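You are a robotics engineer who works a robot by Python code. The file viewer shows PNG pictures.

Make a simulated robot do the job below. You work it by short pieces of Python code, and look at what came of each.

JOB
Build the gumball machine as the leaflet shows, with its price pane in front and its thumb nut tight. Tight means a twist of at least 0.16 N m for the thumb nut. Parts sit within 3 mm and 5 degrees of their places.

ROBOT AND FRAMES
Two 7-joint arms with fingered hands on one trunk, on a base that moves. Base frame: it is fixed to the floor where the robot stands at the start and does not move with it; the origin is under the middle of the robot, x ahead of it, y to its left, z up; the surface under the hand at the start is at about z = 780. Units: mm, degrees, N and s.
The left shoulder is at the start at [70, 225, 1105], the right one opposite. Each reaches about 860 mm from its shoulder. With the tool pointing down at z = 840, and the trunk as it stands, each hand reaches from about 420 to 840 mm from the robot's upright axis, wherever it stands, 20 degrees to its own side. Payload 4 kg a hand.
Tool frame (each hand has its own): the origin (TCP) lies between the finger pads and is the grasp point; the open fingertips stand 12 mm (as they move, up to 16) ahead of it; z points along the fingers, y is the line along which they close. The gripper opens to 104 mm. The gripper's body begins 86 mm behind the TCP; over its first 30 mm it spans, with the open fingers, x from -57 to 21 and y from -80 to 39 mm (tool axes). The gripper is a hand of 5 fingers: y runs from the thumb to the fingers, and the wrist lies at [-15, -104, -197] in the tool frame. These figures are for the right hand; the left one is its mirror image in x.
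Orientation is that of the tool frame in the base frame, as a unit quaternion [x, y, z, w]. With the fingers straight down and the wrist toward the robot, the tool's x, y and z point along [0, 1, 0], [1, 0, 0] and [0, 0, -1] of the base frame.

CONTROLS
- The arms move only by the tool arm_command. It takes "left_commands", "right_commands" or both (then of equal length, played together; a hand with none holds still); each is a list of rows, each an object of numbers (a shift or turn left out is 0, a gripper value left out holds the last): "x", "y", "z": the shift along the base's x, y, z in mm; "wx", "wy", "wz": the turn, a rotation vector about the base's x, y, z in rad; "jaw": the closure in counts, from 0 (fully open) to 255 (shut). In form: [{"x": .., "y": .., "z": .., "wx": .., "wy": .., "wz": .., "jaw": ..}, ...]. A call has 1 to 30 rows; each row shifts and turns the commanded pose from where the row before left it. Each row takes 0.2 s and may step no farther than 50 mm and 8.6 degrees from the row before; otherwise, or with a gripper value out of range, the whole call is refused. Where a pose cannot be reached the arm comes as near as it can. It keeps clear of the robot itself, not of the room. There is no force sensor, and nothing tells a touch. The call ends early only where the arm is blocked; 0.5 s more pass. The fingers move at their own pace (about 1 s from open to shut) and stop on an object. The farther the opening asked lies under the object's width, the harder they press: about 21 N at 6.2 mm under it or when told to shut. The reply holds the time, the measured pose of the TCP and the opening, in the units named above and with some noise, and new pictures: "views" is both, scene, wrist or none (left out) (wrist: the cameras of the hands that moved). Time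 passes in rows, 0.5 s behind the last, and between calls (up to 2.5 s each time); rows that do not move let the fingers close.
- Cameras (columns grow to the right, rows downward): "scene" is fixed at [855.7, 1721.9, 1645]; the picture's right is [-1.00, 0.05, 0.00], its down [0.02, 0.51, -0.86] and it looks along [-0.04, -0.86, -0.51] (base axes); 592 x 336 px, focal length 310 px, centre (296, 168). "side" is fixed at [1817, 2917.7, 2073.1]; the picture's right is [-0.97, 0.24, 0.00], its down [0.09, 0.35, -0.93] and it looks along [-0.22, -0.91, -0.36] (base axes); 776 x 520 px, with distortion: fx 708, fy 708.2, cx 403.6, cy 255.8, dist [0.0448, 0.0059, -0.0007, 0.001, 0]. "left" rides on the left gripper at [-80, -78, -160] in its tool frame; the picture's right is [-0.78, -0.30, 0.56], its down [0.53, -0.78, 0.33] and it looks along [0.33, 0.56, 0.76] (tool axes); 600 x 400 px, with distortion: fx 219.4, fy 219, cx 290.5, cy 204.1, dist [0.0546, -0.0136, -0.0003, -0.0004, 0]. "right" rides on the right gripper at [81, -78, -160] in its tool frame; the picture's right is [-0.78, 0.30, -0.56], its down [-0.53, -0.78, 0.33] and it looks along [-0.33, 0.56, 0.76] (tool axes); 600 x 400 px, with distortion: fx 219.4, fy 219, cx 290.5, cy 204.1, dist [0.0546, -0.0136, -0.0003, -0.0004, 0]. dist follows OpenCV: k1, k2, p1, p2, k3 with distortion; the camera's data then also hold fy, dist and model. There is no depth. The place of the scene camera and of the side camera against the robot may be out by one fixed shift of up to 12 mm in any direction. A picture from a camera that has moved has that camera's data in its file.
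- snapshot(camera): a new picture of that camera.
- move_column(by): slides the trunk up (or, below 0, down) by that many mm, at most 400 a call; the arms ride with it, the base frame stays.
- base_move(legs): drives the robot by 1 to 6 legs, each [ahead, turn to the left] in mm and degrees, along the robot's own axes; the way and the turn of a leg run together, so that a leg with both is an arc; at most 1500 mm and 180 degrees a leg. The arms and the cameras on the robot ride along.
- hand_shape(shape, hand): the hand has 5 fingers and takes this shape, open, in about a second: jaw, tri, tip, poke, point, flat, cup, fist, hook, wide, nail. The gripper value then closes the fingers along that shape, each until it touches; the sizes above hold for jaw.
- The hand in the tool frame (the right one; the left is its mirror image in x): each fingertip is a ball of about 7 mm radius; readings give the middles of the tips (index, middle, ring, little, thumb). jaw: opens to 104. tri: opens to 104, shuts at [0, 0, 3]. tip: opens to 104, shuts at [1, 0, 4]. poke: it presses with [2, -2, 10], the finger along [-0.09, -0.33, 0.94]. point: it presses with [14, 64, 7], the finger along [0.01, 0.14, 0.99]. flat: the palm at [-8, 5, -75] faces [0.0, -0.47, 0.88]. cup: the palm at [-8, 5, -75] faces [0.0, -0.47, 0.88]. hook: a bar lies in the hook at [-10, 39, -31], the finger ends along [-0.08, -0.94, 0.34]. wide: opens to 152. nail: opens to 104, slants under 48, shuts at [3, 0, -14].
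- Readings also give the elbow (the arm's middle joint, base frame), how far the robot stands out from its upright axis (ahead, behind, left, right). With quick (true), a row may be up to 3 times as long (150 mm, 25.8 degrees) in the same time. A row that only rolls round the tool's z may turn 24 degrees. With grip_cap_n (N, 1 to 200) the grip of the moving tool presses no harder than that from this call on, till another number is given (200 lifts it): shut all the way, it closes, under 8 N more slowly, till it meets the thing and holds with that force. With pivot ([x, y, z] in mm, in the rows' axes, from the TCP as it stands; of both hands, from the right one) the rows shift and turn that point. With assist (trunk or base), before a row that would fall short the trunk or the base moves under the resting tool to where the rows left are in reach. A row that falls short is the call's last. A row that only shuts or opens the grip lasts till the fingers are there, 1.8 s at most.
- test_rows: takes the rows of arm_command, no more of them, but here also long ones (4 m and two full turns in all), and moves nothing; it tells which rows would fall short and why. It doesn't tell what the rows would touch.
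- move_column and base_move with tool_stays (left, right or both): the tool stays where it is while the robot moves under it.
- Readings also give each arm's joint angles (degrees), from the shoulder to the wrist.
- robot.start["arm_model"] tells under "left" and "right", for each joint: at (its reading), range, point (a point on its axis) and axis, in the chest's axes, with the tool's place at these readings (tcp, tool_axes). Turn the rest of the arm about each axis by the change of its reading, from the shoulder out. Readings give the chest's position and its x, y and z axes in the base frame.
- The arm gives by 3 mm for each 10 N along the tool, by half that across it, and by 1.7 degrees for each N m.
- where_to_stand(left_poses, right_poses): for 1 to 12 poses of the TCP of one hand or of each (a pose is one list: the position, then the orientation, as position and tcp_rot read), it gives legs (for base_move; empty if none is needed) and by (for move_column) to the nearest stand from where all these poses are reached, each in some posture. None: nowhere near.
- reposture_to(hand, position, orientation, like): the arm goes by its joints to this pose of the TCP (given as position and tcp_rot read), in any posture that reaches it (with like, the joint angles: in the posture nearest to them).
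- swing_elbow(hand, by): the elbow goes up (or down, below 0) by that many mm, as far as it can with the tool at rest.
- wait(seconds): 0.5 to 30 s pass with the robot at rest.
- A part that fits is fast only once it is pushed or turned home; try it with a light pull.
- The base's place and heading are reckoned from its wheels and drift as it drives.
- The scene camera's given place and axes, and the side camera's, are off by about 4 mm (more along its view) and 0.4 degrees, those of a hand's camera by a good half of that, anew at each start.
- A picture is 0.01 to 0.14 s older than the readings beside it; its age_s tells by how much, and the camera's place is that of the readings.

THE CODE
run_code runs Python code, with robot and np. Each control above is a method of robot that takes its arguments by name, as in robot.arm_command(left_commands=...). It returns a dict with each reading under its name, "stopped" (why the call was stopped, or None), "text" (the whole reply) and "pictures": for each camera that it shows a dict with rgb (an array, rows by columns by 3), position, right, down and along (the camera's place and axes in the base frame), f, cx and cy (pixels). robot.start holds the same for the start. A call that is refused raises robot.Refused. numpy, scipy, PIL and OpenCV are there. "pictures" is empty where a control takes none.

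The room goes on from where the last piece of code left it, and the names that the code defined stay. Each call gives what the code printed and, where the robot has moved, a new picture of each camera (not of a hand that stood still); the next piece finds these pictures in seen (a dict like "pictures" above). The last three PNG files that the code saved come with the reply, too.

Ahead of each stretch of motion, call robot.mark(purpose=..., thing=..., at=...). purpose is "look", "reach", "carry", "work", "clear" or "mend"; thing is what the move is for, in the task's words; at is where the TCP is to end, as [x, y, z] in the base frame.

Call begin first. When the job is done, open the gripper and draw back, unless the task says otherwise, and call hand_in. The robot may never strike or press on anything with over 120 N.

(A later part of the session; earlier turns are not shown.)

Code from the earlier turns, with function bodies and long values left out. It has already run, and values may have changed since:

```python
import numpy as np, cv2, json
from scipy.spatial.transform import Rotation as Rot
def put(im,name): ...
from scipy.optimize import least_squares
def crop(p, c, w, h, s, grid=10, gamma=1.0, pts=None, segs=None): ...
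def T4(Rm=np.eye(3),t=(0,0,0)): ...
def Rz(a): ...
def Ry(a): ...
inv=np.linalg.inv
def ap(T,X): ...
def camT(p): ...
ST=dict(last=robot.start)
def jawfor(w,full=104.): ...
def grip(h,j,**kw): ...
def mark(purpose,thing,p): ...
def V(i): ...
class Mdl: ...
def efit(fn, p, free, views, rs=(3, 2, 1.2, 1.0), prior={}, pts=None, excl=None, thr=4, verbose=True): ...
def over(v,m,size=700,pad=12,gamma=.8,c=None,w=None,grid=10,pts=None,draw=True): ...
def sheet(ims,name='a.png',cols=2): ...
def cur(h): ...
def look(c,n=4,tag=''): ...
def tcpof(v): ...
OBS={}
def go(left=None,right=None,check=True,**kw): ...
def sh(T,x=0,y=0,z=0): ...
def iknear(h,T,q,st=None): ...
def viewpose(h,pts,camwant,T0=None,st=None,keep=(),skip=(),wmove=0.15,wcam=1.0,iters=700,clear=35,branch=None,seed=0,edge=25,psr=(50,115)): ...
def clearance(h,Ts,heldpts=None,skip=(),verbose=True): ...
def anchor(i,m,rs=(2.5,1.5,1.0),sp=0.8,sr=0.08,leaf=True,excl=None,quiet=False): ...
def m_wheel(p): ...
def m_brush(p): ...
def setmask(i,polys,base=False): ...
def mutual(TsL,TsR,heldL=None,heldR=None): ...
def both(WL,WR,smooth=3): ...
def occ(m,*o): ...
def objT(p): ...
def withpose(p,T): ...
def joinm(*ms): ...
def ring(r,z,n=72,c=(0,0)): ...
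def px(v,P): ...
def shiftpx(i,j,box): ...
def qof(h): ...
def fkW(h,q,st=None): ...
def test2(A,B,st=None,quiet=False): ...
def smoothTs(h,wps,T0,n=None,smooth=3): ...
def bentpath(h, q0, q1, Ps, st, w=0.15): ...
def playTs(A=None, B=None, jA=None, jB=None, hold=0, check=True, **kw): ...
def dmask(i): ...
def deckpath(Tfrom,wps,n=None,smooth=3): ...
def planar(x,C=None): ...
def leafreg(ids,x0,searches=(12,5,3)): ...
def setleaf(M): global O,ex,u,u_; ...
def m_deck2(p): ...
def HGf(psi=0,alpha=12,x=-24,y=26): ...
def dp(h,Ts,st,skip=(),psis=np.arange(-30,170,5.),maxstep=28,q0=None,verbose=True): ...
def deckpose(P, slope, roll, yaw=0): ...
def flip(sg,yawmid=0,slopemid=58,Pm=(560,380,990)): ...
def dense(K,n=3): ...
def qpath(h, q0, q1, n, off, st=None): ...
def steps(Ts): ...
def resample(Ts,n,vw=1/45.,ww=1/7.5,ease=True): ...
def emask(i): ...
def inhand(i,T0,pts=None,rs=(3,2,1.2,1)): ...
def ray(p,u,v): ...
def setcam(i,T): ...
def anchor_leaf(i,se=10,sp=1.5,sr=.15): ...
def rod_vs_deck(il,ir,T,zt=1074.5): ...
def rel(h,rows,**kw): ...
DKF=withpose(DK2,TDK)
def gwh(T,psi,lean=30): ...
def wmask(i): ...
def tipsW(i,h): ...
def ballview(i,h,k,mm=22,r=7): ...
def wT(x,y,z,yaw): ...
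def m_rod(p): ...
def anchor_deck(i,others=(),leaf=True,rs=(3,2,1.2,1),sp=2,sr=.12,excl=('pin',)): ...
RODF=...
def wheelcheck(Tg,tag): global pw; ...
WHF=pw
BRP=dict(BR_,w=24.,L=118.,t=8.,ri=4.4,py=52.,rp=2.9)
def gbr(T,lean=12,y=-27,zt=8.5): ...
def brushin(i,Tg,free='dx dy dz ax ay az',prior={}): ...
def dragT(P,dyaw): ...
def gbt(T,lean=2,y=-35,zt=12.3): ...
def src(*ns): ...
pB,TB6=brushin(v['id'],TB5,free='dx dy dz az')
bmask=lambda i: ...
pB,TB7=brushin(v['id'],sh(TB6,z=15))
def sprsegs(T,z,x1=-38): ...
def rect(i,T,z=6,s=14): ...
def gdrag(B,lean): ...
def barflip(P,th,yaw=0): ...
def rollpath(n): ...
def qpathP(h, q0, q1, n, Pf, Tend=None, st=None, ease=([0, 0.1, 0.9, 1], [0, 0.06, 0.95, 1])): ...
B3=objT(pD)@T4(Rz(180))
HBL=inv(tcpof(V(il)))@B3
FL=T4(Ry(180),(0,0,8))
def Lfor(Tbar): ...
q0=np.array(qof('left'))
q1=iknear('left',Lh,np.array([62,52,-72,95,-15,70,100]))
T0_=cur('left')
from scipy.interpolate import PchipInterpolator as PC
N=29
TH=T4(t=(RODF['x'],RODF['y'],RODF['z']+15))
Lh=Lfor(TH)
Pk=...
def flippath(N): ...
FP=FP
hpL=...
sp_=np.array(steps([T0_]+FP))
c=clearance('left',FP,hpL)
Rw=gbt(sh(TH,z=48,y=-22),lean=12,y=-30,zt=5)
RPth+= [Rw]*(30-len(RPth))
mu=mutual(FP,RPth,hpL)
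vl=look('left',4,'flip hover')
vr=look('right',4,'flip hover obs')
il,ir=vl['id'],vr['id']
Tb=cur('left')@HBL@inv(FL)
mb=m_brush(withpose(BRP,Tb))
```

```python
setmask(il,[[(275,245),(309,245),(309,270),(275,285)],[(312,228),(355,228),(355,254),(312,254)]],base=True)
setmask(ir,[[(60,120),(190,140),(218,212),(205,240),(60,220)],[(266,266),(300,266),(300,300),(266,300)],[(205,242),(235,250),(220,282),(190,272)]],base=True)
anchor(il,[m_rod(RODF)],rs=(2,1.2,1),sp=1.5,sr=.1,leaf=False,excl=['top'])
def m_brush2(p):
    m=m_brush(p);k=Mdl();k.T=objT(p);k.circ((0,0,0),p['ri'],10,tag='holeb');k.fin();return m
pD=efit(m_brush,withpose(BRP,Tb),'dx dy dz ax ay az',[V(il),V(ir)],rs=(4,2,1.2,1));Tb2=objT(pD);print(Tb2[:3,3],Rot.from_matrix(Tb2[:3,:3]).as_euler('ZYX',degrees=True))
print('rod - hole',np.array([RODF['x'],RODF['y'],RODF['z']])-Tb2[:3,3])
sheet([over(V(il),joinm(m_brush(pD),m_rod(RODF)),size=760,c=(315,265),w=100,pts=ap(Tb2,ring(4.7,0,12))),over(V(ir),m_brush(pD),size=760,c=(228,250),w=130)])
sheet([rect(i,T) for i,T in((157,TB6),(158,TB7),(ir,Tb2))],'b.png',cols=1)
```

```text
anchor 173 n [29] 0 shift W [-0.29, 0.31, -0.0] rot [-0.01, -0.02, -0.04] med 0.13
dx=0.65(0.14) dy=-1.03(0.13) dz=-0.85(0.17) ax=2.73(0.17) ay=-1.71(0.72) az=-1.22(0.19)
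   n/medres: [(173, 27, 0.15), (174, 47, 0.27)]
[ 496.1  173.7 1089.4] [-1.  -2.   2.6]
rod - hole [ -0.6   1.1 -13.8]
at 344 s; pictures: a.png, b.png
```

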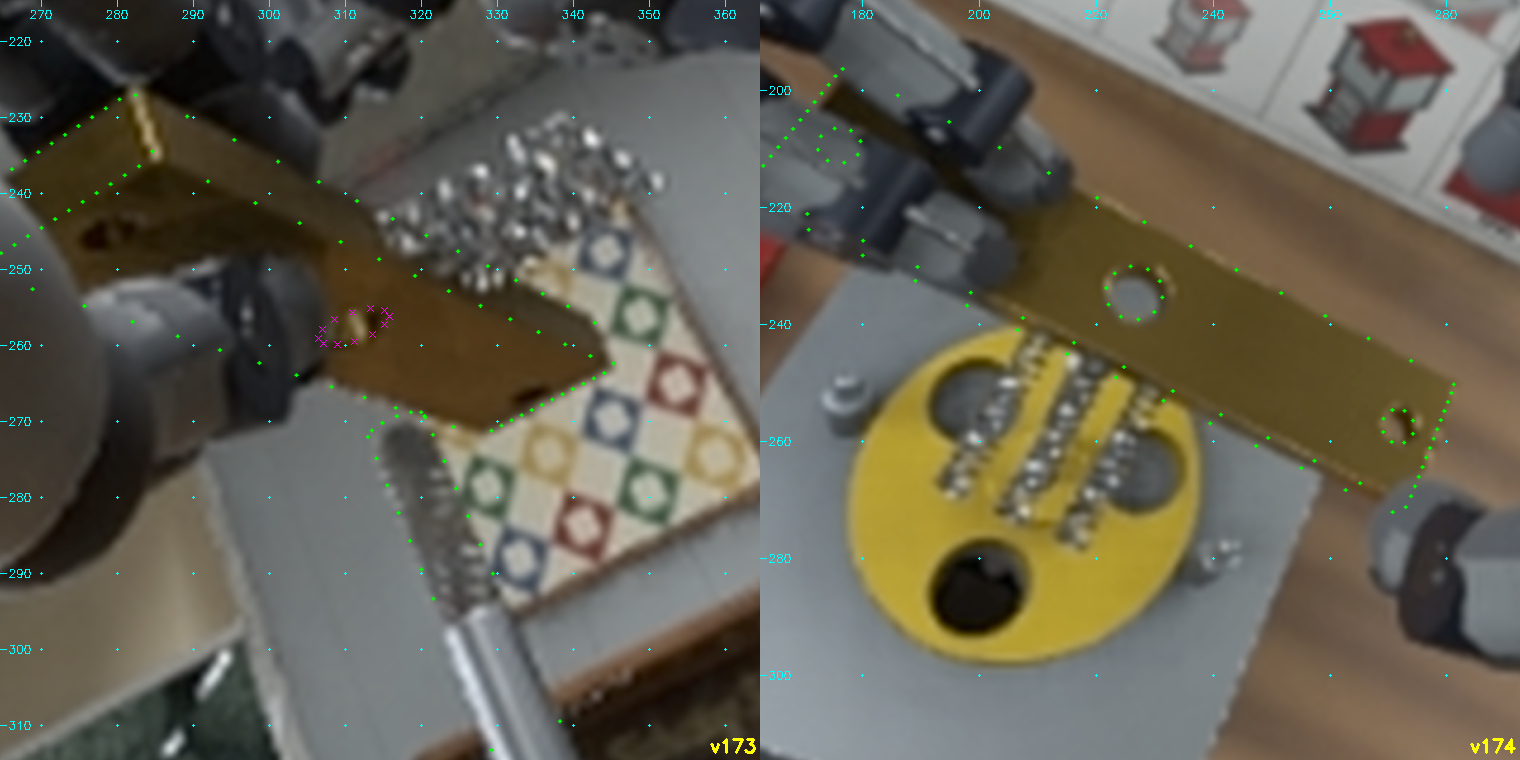

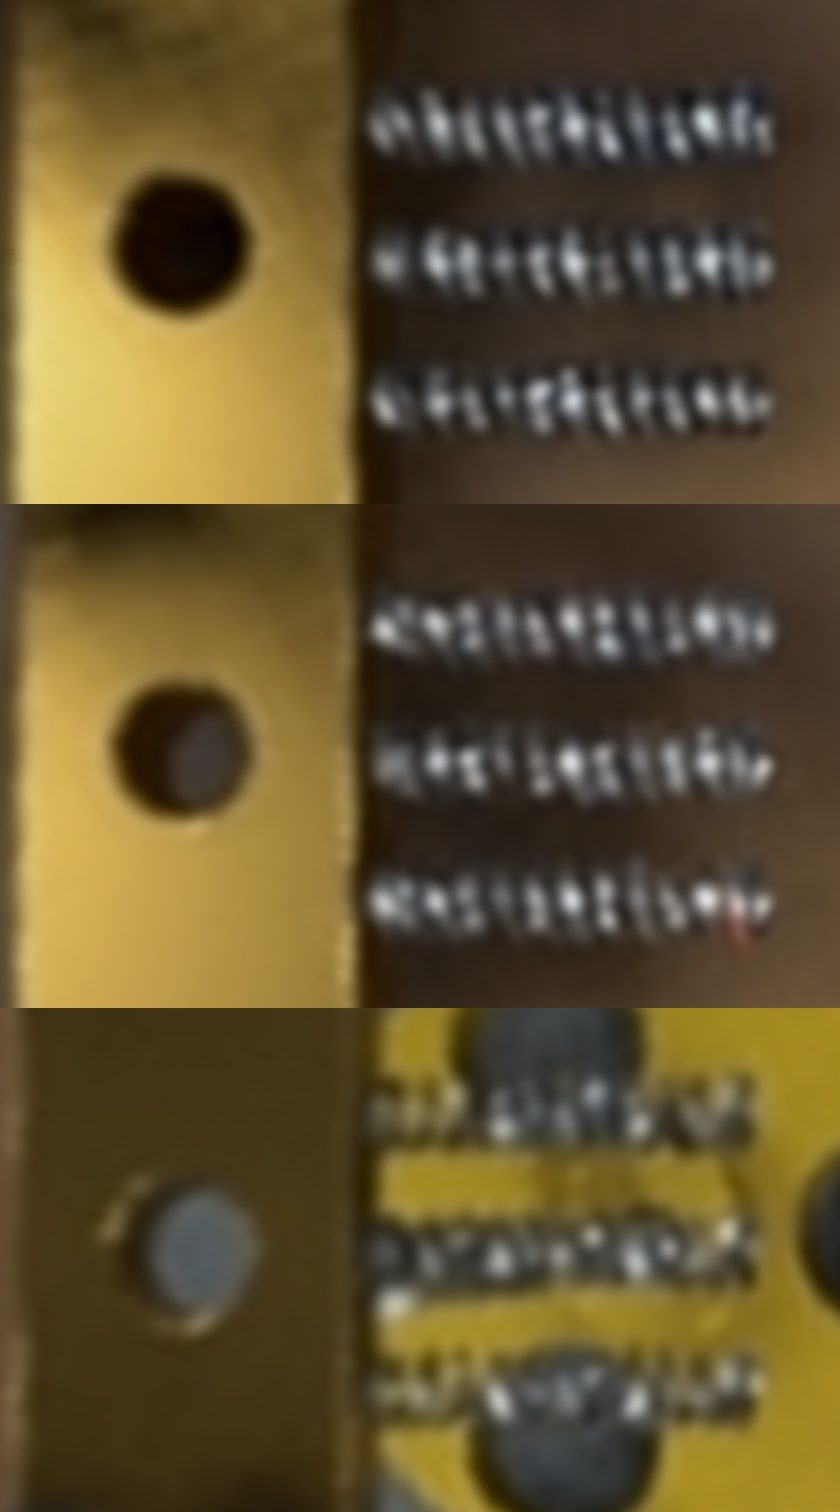

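```python
Tt=T4(Ry(-0.7),(RODF['x'],RODF['y'],1078.5))
Lt=Tt@inv(Tb2)@cur('left')
go(left=[(Lt,4,255,1.2)],hold=1)
vl=look('left',4,'flip hover2');vr=look('right',4,'flip hover2 obs');il,ir=vl['id'],vr['id'];setcam(ir,camT(V(174)))
setmask(il,[[(275,245),(309,245),(309,270),(275,285)],[(312,228),(355,228),(355,254),(312,254)]],base=True)
setmask(ir,[[(60,120),(190,140),(218,212),(205,242),(60,220)],[(266,266),(300,266),(300,300),(266,300)],[(205,243),(235,252),(220,282),(190,272)]],base=True)
anchor(il,[m_rod(RODF)],rs=(2,1.2,1),sp=1.5,sr=.1,leaf=False,excl=['top'])
pD=efit(m_brush,withpose(BRP,Tt),'dx dy dz ax ay az',[V(il),V(ir)],rs=(3,2,1.2,1));Tb3=objT(pD);print(Tb3[:3,3],Rot.from_matrix(Tb3[:3,:3]).as_euler('ZYX',degrees=True))
print('rod - hole',np.array([RODF['x'],RODF['y'],RODF['z']])-Tb3[:3,3])
sheet([over(V(il),joinm(m_brush(pD),m_rod(RODF)),size=760,c=(315,262),w=60,pts=ap(Tb3,ring(4.7,0,12))),over(V(ir),m_brush(pD),size=760,c=(228,242),w=60)])
```

```text
left W [ 494.1  207.2 1081.7] ypr [-90.6  92.8   0.3] w 3.4 q [65.9, 52.1, -90.6, 95.1, 31.7, 78.5, 54.3] elbow [ 258.9  545.7 1069.9]
   err [-0.   0.7 -0.7] [ 0.1  0.2 -0.2] rows 7
view 175 left flip hover2
view 176 right flip hover2 obs
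anchor 175 n [34] 0 shift W [0.6, -0.03, -0.0] rot [-0.01, -0.02, -0.49] med 0.14
dx=0.18(0.16) dy=0.86(0.12) dz=-1.22(0.13) ax=-0.19(0.14) ay=0.63(0.71) az=-0.49(0.25)
   n/medres: [(175, 26, 0.14), (176, 44, 0.21)]
[ 495.7  175.7 1077.3] [-0.5 -0.1 -0.2]
rod - hole [-0.2 -0.9 -1.7]
at 346 s; pictures: scene, left, side, a.png
```

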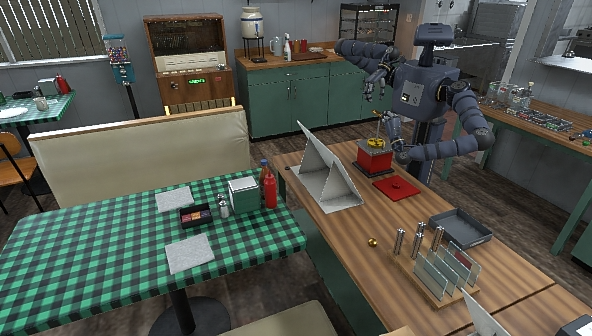

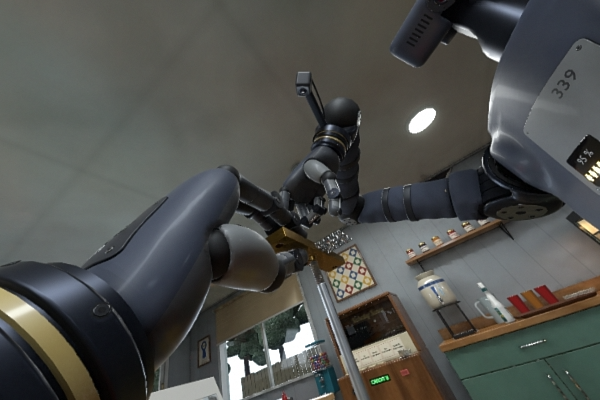

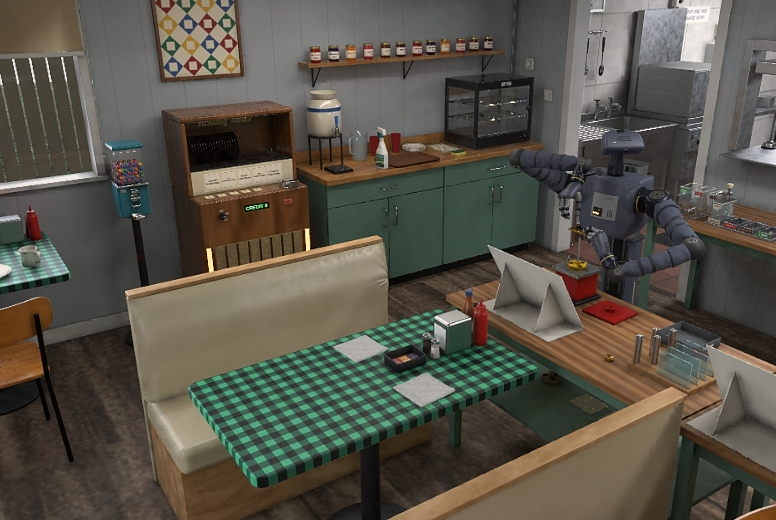

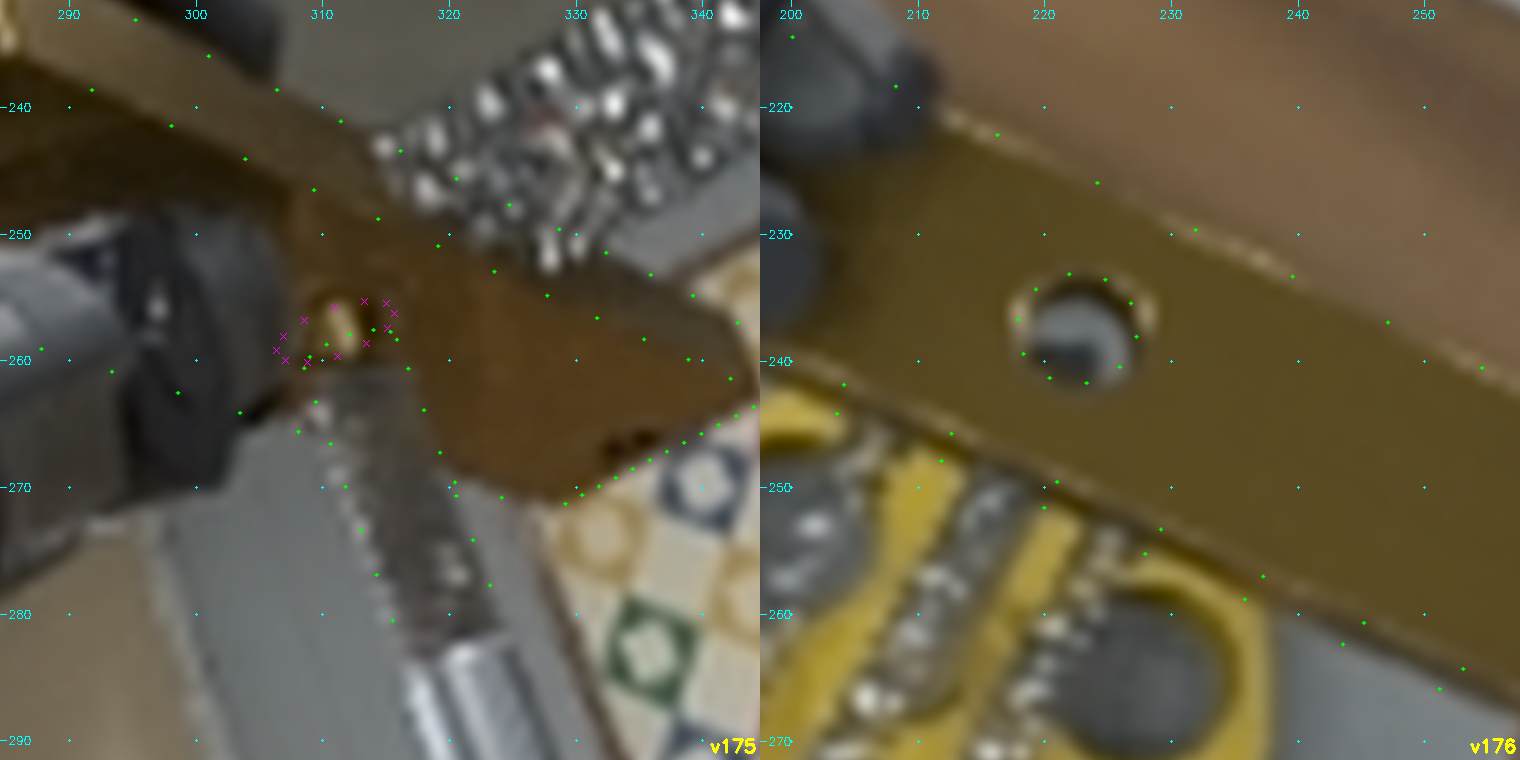

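```python
rel('left',[(-.1,-.7,-1),(0,0,-3),(0,0,-3),(0,0,-3.5),(0,0,-3.5)])
vl=look('left',4,'threaded');vr=look('right',4,'threaded obs');il,ir=vl['id'],vr['id'];setcam(ir,camT(V(174)))
print(shiftpx(175,il,(270,228,300,250)),ST['last']['left_fingertips'])
sheet([crop(V(il),(315,255),100,100,7),crop(V(ir),(228,242),100,100,7)])
```

```text
left W [ 493.2  206.7 1067.7] ypr [-90.5  92.8   0.3] w 3.4 q [64.4, 51.3, -90.9, 93.6, 30.8, 79.8, 53.4] elbow [ 258.2  540.4 1063. ]
view 177 left threaded
view 178 right threaded obs
[0.01, 0.0, 0.0] [[-8.1, 8.2, 3.8], [8.5, 9.8, 4.2], [25.1, -4.1, -66.1], [36.6, -6.3, -71.1], [0.4, -10.2, 2.6]]
at 347 s; pictures: scene, left, side, a.png
```

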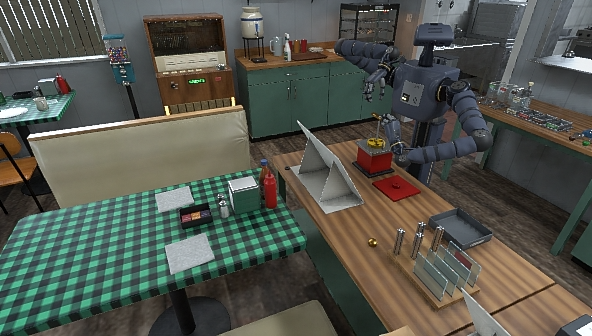

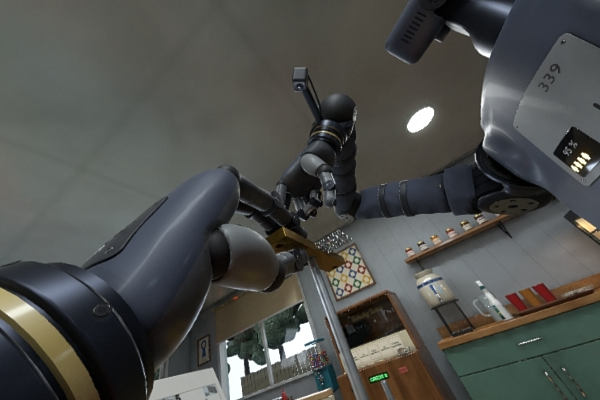

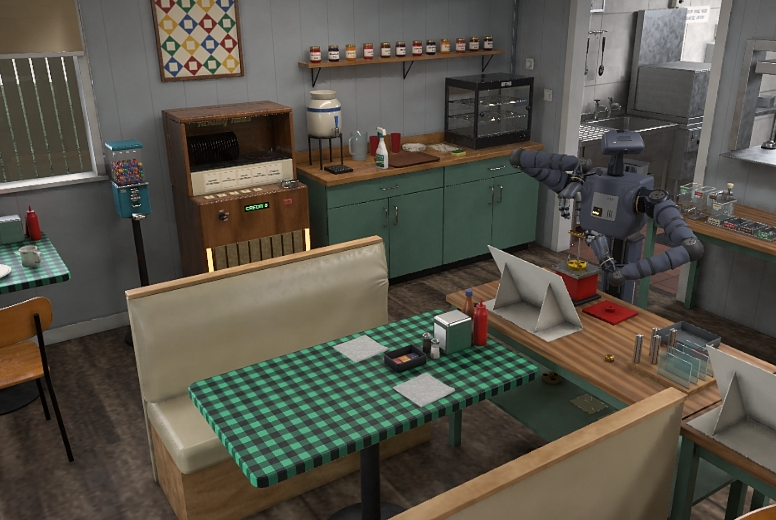

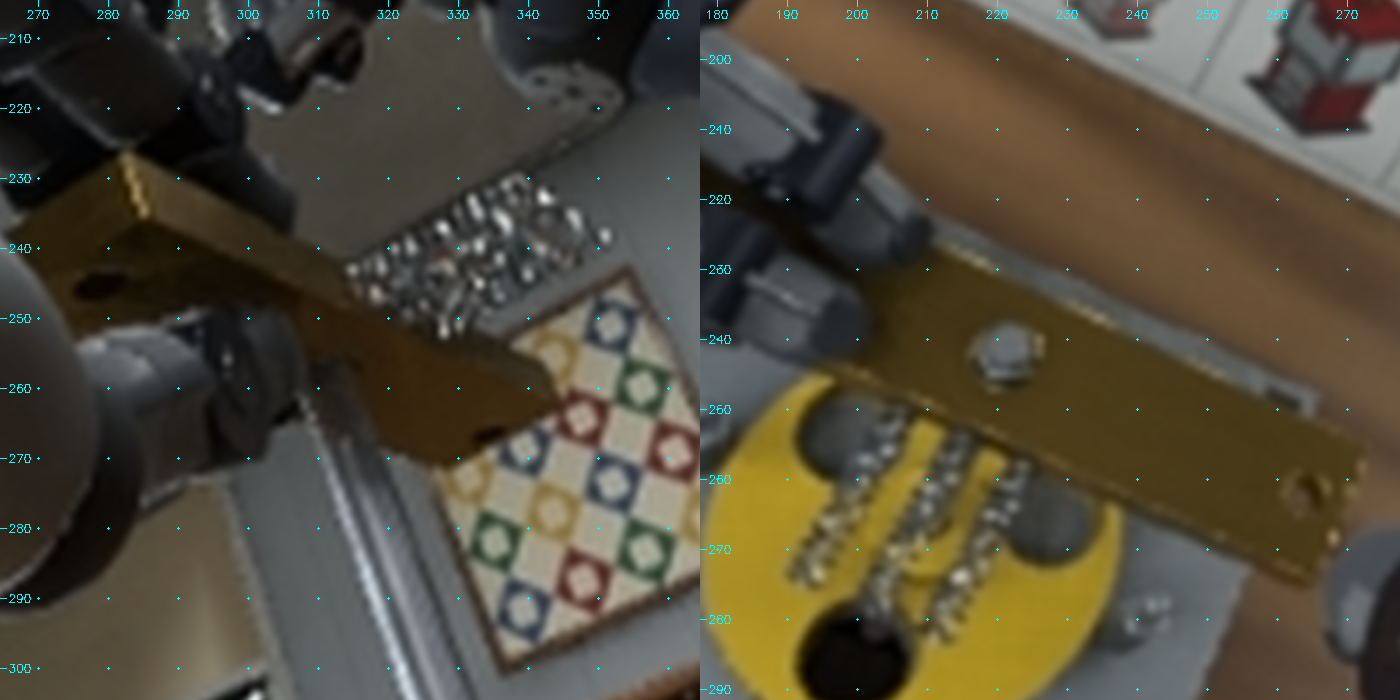

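```python
offR=tcpof(V(174))[:3,3]-cur('right')[:3,3];print(offR)
Tbar=T4(Rz(-.5),(495.4,175,1032))
Rg=sh(gbt(Tbar,lean=8,y=-31,zt=7.2),*(-offR))
for z in(0,-40,-83): print(clearance('right',[sh(Rg,z=z)],verbose=False)[0,0].round(1),end=' ')
WL=[(sh(cur('left'),z=-31.3,x=.3),5,255)];WR=[(sh(Rg,z=30,y=-6),16,jawfor(46)),(Rg,10,jawfor(42))]
A_,B_=both(WL,WR);print(mutual(A_,B_));print(clearance('right',B_,verbose=False)[:,0].min(),clearance('left',A_,verbose=False)[:,0].min())
mark('carry','brush bar',Rg)
go(left=WL,right=WR,hold=1)
vl=look('left',4,'handover');vr=look('right',6,'handover');il,ir=vl['id'],vr['id']
print(shiftpx(175,il,(270,228,300,250)))
setmask(ir,[[(60,120),(190,140),(222,205),(210,240),(60,220)],[(268,250),(300,250),(305,310),(262,312)],[(280,200),(330,170),(335,250),(305,250),(280,226)]],base=True)
anchor(ir,[occ(m_deck2(DKF),m_brush(withpose(BRP,Tbar)),m_wheel(WHF))],rs=(3,2,1.2,1),sp=2,sr=.12,leaf=True,excl=['pin','hole','big'])
pD=efit(m_brush,withpose(BRP,Tbar),'dx dy dz az',[V(ir)],rs=(3,2,1.2,1),excl=['hole'],prior=dict(dx=.5,dy=.5));Tb4=objT(pD)
print(ap(inv(Tb4)@tcpof(V(ir)),np.array(ST['last']['right_fingertips'])[[0,1,4]]).round(1))
sheet([over(V(ir),m_brush(pD),size=760,pad=20),crop(V(il),(320,250),130,130,760/130)])
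sheet([rect(i,T) for i,T in((157,TB6),(158,TB7),(ir,Tb4))],'b.png',cols=1)
```

```text
[ 1.2 -0.9  0. ]
28.5 13.8 13.8 [79, 77, 72, 65, 58, 53, 49, 47, 45, 44, 44]
28.522518706546293 16.313316185799
left W [ 495.1  206.3 1038. ] ypr [-90.5  92.8   0.3] w 3.5 q [62.6, 49.3, -92.6, 89.9, 30.0, 82.8, 51.6] elbow [ 263.3  534.2 1051.4]
   err [ 1.6 -0.4  1.6] [-0.   0.1 -0. ] rows 11
right W [ 494.7  145.  1038.7] ypr [-0.8  0.1  8.2] w 41.8 q [113.0, 13.9, -94.7, 122.3, 73.9, -92.1, 124.1] elbow [ 516.4 -177.  1282.8]
   err [ 0.8  0.1 -0.5] [ 0.2 -0.1 -0.3] rows 11
view 179 left handover
view 180 right handover
[0.39, -0.25, 0.0]
anchor 180 n [63] 392 shift W [1.02, -0.88, 0.12] rot [-0.24, 0.03, -0.06] med 0.01
dx=-4.26(1.09) dy=0.00(0.50) dz=6.32(2.66) az=-2.92(0.59)
   n/medres: [(180, 11, 0.34)]
[[ 33.6 -20.3  -2.6]
 [ 34.7 -37.9  -4. ]
 [-23.3 -31.6  -2.1]]
at 349 s; pictures: scene, right, left, side, a.png, b.png
```

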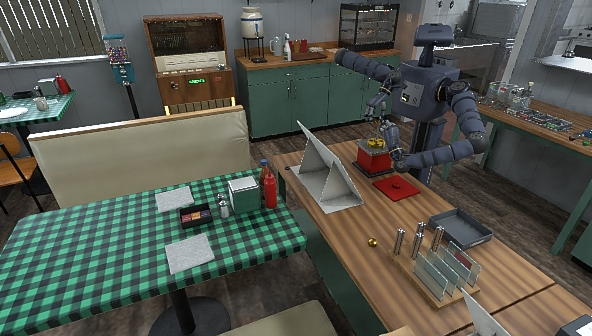

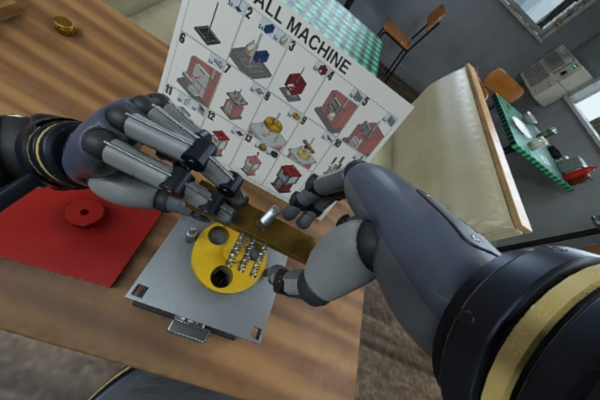

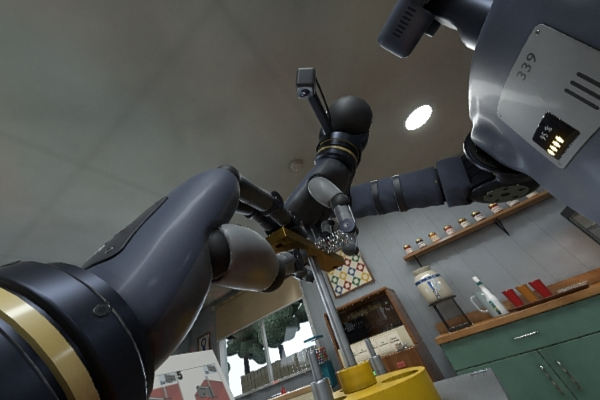

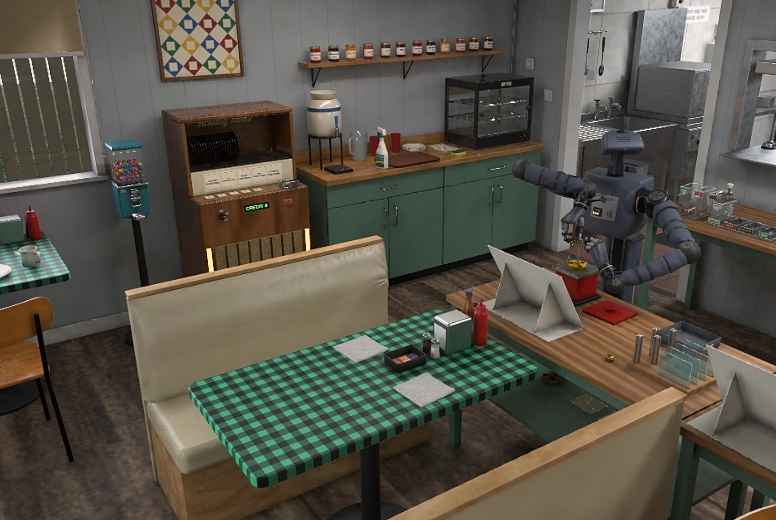

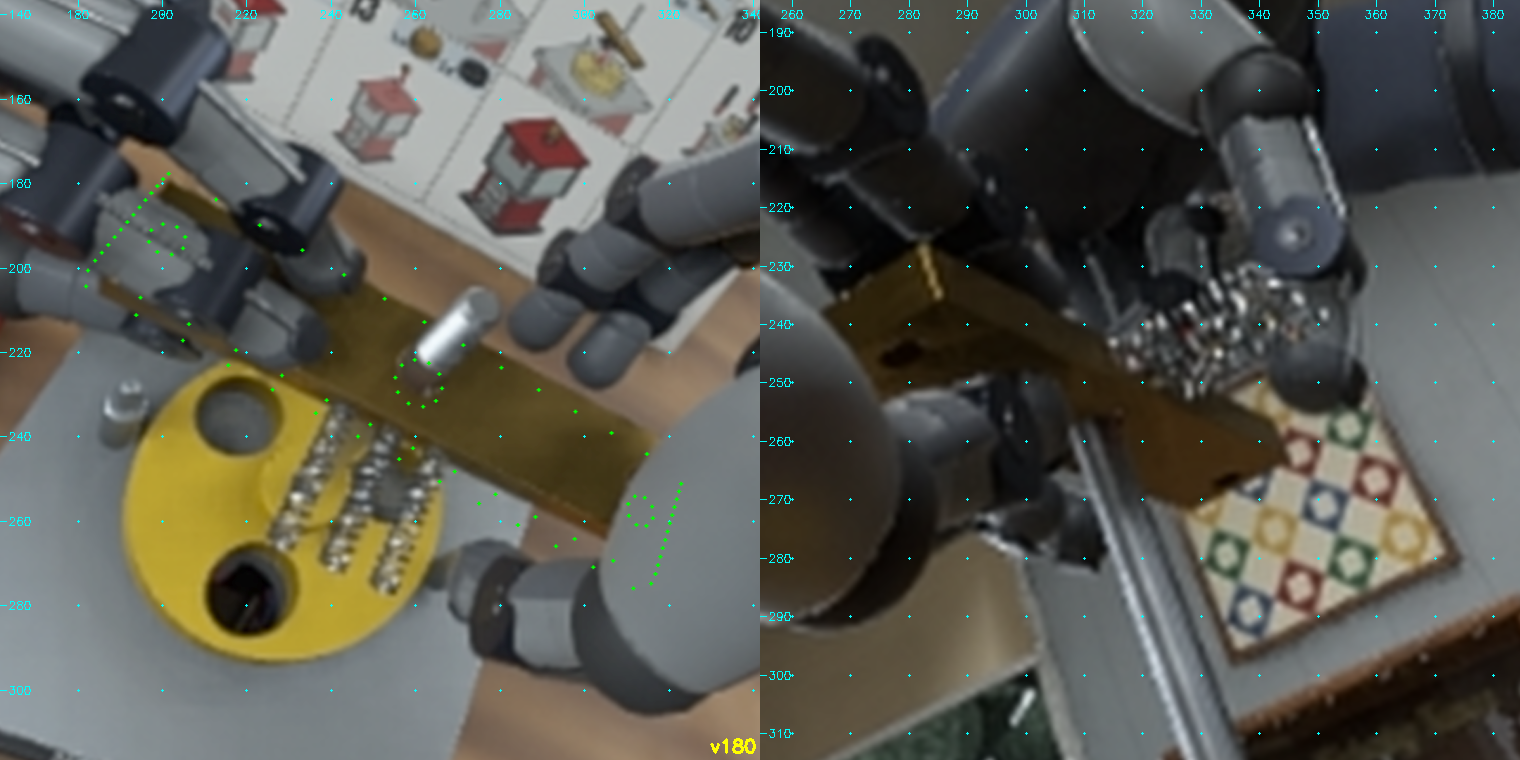

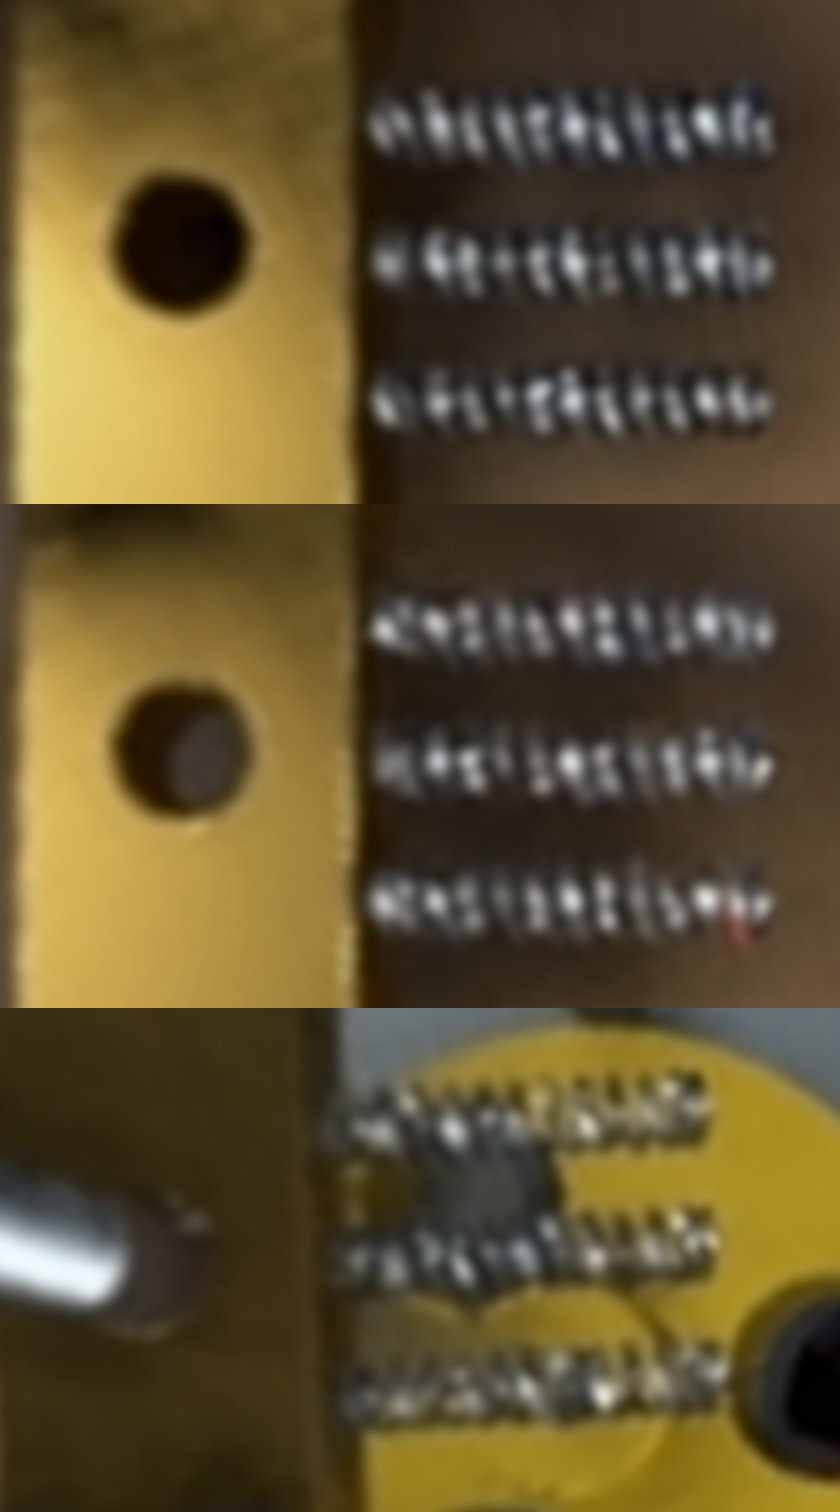

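```python
rel('right',[(0,0,1.5,jawfor(32))]);grip('right',255,grip_cap_n=13)
Tc=cur('left')
Lo=viewpose('left',np.array([[494.5,226.4,960],[494.5,122.4,960],[495,175,1030]]),np.array([400,370,1010]),T0=sh(Tc,y=60),keep=(),iters=10) if False else None
mark('clear','brush bar',sh(Tc,y=62))
rel('left',[(0,0,0,jawfor(30))])
go(left=[(sh(Tc,y=62,z=3),14,jawfor(34))],hold=1)
print(ST['last']['right_fingertips'])
vl=look('left',4,'handed');vr=look('right',6,'handed');il,ir=vl['id'],vr['id']
put(np.vstack([vl['rgb'],vr['rgb']]),'a.png')
```

```text
right W [ 494.9  144.8 1040.1] ypr [-0.7  0.1  8.2] w 34.2 q [113.2, 13.9, -94.5, 122.2, 74.1, -92.2, 123.9] elbow [ 516.1 -175.4 1284.5]
right W [ 495.3  144.9 1039.5] ypr [-0.7  0.1  8.2] w 18.0 q [113.1, 13.9, -94.6, 122.2, 74.1, -92.1, 123.9] elbow [ 516.1 -175.4 1284.5]
   tips [[8.4, 15.7, 2.9], [-9.1, 15.9, 3.9], [-25.2, -7.5, -61.1], [-35.9, -8.7, -66.6], [0.3, -18.1, 2.7]]
left W [ 494.1  205.7 1036.7] ypr [-90.5  92.8   0.3] w 29.0 q [62.5, 49.3, -92.6, 89.9, 29.9, 82.9, 51.5] elbow [ 261.3  535.7 1052.3]
left W [ 495.5  269.2 1042.1] ypr [-90.5  92.8   0.3] w 31.7 q [64.0, 53.5, -93.1, 84.2, 30.3, 91.1, 57.1] elbow [ 248.4  546.6 1065.1]
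   err [0.7 0.4 2. ] [-0.  -0.1  0. ] rows 8
[[7.6, 16.4, 4.8], [-9.1, 15.9, 3.9], [-23.8, -4.6, -65.3], [-37.8, -4.9, -71.1], [0.3, -18.1, 2.7]]
view 181 left handed
view 182 right handed
at 355 s; pictures: scene, right, left, side, a.png
```

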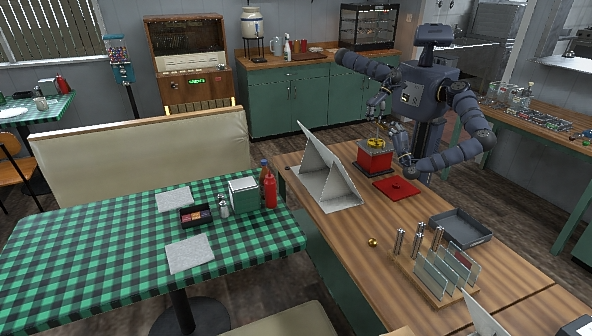

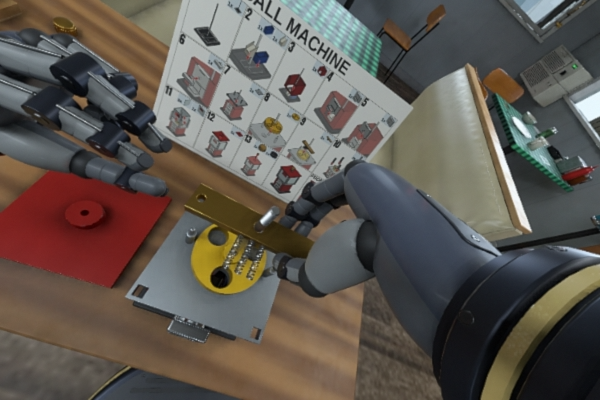

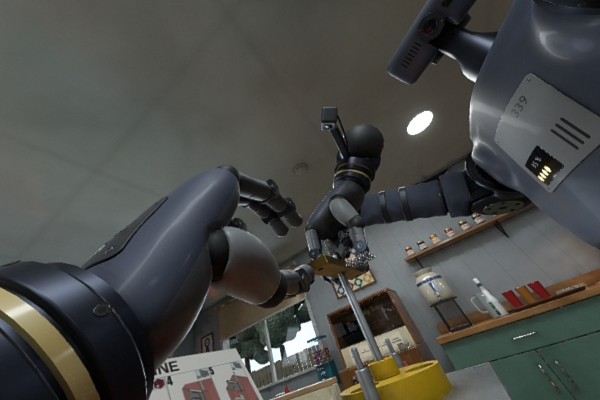

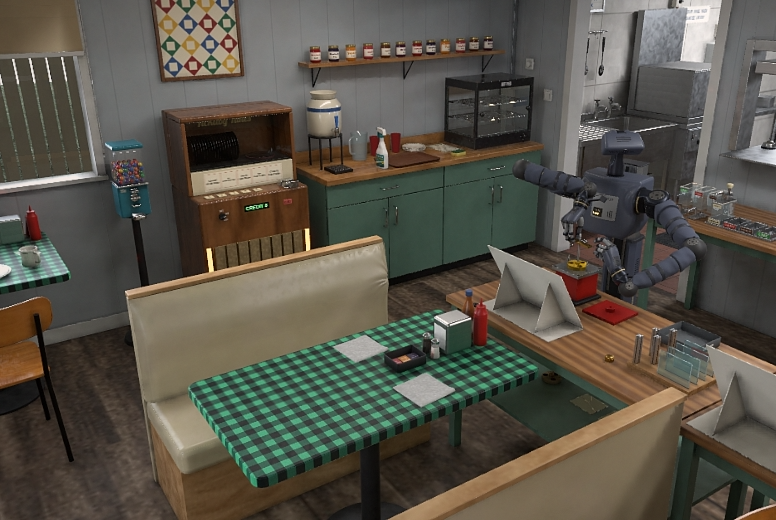

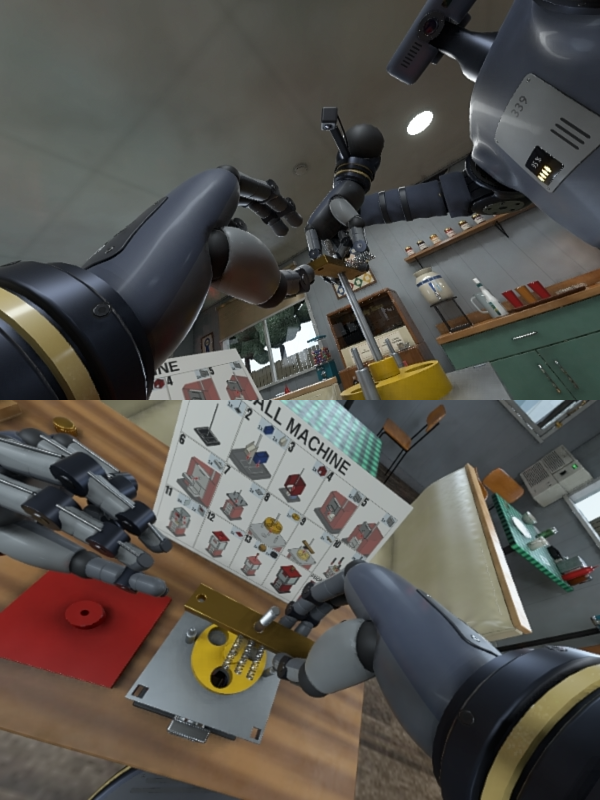

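```python
def brmask(il,ir):
    setmask(ir,[[(268,250),(300,250),(305,310),(262,312)],[(280,200),(330,170),(335,250),(305,250),(280,232)],[(252,200),(282,200),(270,232),(250,230)],[(232,232),(270,246),(258,282),(222,270)]],base=True)
    setmask(il,[],base=True)
brmask(il,ir)
Tbar=T4(Rz(-.5),(495.4,175,1033.6))
anchor(ir,[occ(m_deck2(DKF),m_brush(withpose(BRP,Tbar)),m_wheel(WHF))],rs=(3,2,1.2,1),sp=2,sr=.12,leaf=True,excl=['pin','hole','big'])
anchor(il,[m_rod(dict(RODF,z0=955)),m_deck2(DKF)],rs=(3,2,1.2,1),sp=2,sr=.12,leaf=True,excl=['hole','big','sock','top','thread'])
pD=efit(m_brush,withpose(BRP,Tbar),'dx dy dz ax ay az',[V(il),V(ir)],rs=(3,2,1.2,1),excl=['hole'],prior=dict(dx=.6,dy=.6));Tb5=objT(pD)
print(Tb5[:3,3],Rot.from_matrix(Tb5[:3,:3]).as_euler('ZYX',degrees=True))
print(ap(inv(Tb5)@tcpof(V(ir)),np.array(ST['last']['right_fingertips'])[[0,1,4]]).round(1))
sheet([over(V(ir),m_brush(pD),size=760,pad=20),over(V(il),joinm(m_brush(pD),m_deck2(DKF),m_rod(RODF)),size=760,c=(360,320),w=160)])
```

```text
anchor 182 n [76] 432 shift W [0.58, -0.36, 0.66] rot [-0.16, 0.05, -0.0] med 0.01
anchor 181 n [34, 29] 37 shift W [-0.64, 3.22, -0.1] rot [0.0, 0.13, -0.4] med 0.07
dx=-0.36(0.14) dy=-0.92(0.10) dz=-0.23(0.14) ax=-2.45(0.15) ay=2.42(0.76) az=0.10(0.24)
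   n/medres: [(181, 57, 0.37), (182, 35, 0.16)]
[ 495.   174.1 1033.4] [-0.4  2.4 -2.5]
[[ 16.6 -22.3   2.8]
 [ 16.1 -38.9   0.6]
 [-17.9 -29.5   2.1]]
at 355 s; pictures: a.png
```

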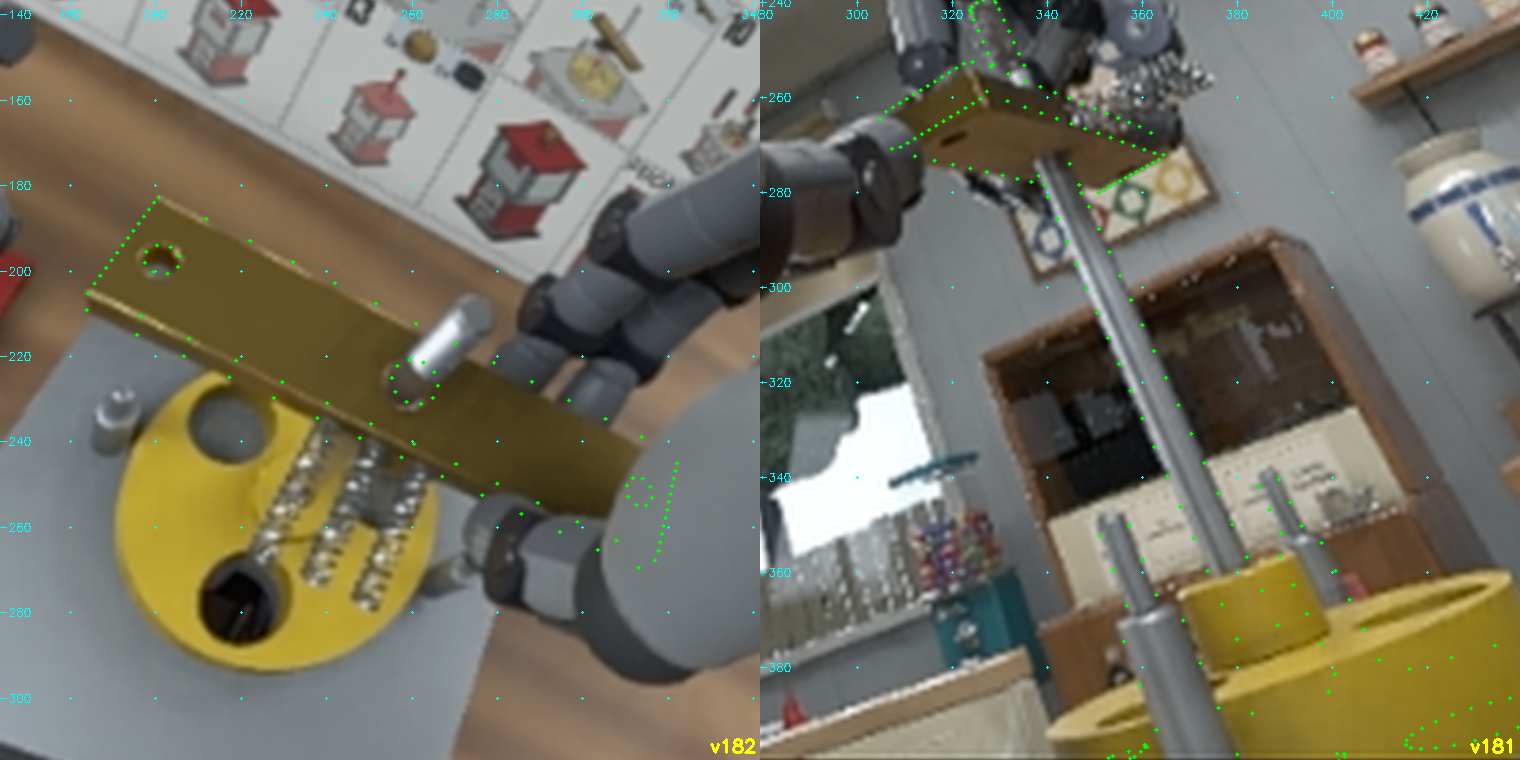

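```python
for z in(949,963,966,969): print(z,px(V(il),[494.5,226.4,z]).round(1),px(V(il),[494.5,122.4,z]).round(1),px(V(ir),[494.5,226.4,z]).round(1))
Tt=T4(Ry(.8),(494.9,174.5,971))
Rt=Tt@inv(Tb5)@cur('right')
Rm_=T4(Ry(.8),(495.2,174.6,1018))@inv(Tb5)@cur('right')
mark('carry','brush bar',sh(Rt,z=-22))
print(clearance('right',[Rt,sh(Rt,z=-22)],verbose=False)[:,0])
go(right=[(Rm_,6,255,1.5),(Rt,9,255)],hold=1)
vl=look('left',4,'over pins');vr=look('right',6,'over pins');il,ir=vl['id'],vr['id'];setcam(il,camT(V(181)))
brmask(il,ir)
anchor(ir,[occ(m_deck2(DKF),m_brush(withpose(BRP,Tt)),m_wheel(WHF))],rs=(3,2,1.2,1),sp=2,sr=.12,leaf=True,excl=['pin','hole','big'])
pD=efit(m_brush,withpose(BRP,Tt),'dx dy dz ax ay az',[V(il),V(ir)],rs=(3,2,1.2,1),excl=['hole'],prior=dict(dx=.6,dy=.6));Tb6=objT(pD)
print(Tb6[:3,3],Rot.from_matrix(Tb6[:3,:3]).as_euler('ZYX',degrees=True),ap(Tb6,np.array([[0,52,0],[0,-52,0]])))
sheet([over(V(ir),m_brush(pD),size=760,pad=20),over(V(il),joinm(m_brush(pD),m_deck2(DKF)),size=760,c=(365,345),w=100)])
```

```text
949 [360.9 368.8] [392.3 352.9] [191.2 232.7]
963 [352.4 346.8] [385.2 338.1] [192.3 228.7]
966 [350.7 342.4] [383.7 335.1] [192.5 227.8]
969 [349. 338.] [382.3 332.1] [192.8 226.9]
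[16.8 15. ]
right W [495.5 145.5 976.6] ypr [ 0.   1.5 10.8] w 17.0 q [106.5, 13.0, -102.4, 125.9, 61.2, -89.1, 131.6] elbow [ 528.3 -168.1 1247.2]
   err [0.7 0.7 0.8] [0.2 0.2 0.2] rows 11
view 183 left over pins
view 184 right over pins
anchor 184 n [95] 377 shift W [0.21, -0.17, 0.98] rot [-0.19, 0.07, -0.02] med 0.01
dx=-0.88(0.20) dy=0.89(0.08) dz=-0.66(0.08) ax=-1.03(0.10) ay=-0.11(0.33) az=-1.36(0.26)
   n/medres: [(183, 68, 0.3), (184, 37, 0.19)]
[494.  175.4 970.3] [-1.4  0.7 -1. ] [[495.3 227.4 969.4]
 [492.8 123.4 971.3]]
at 357 s; pictures: scene, right, side, a.png
```

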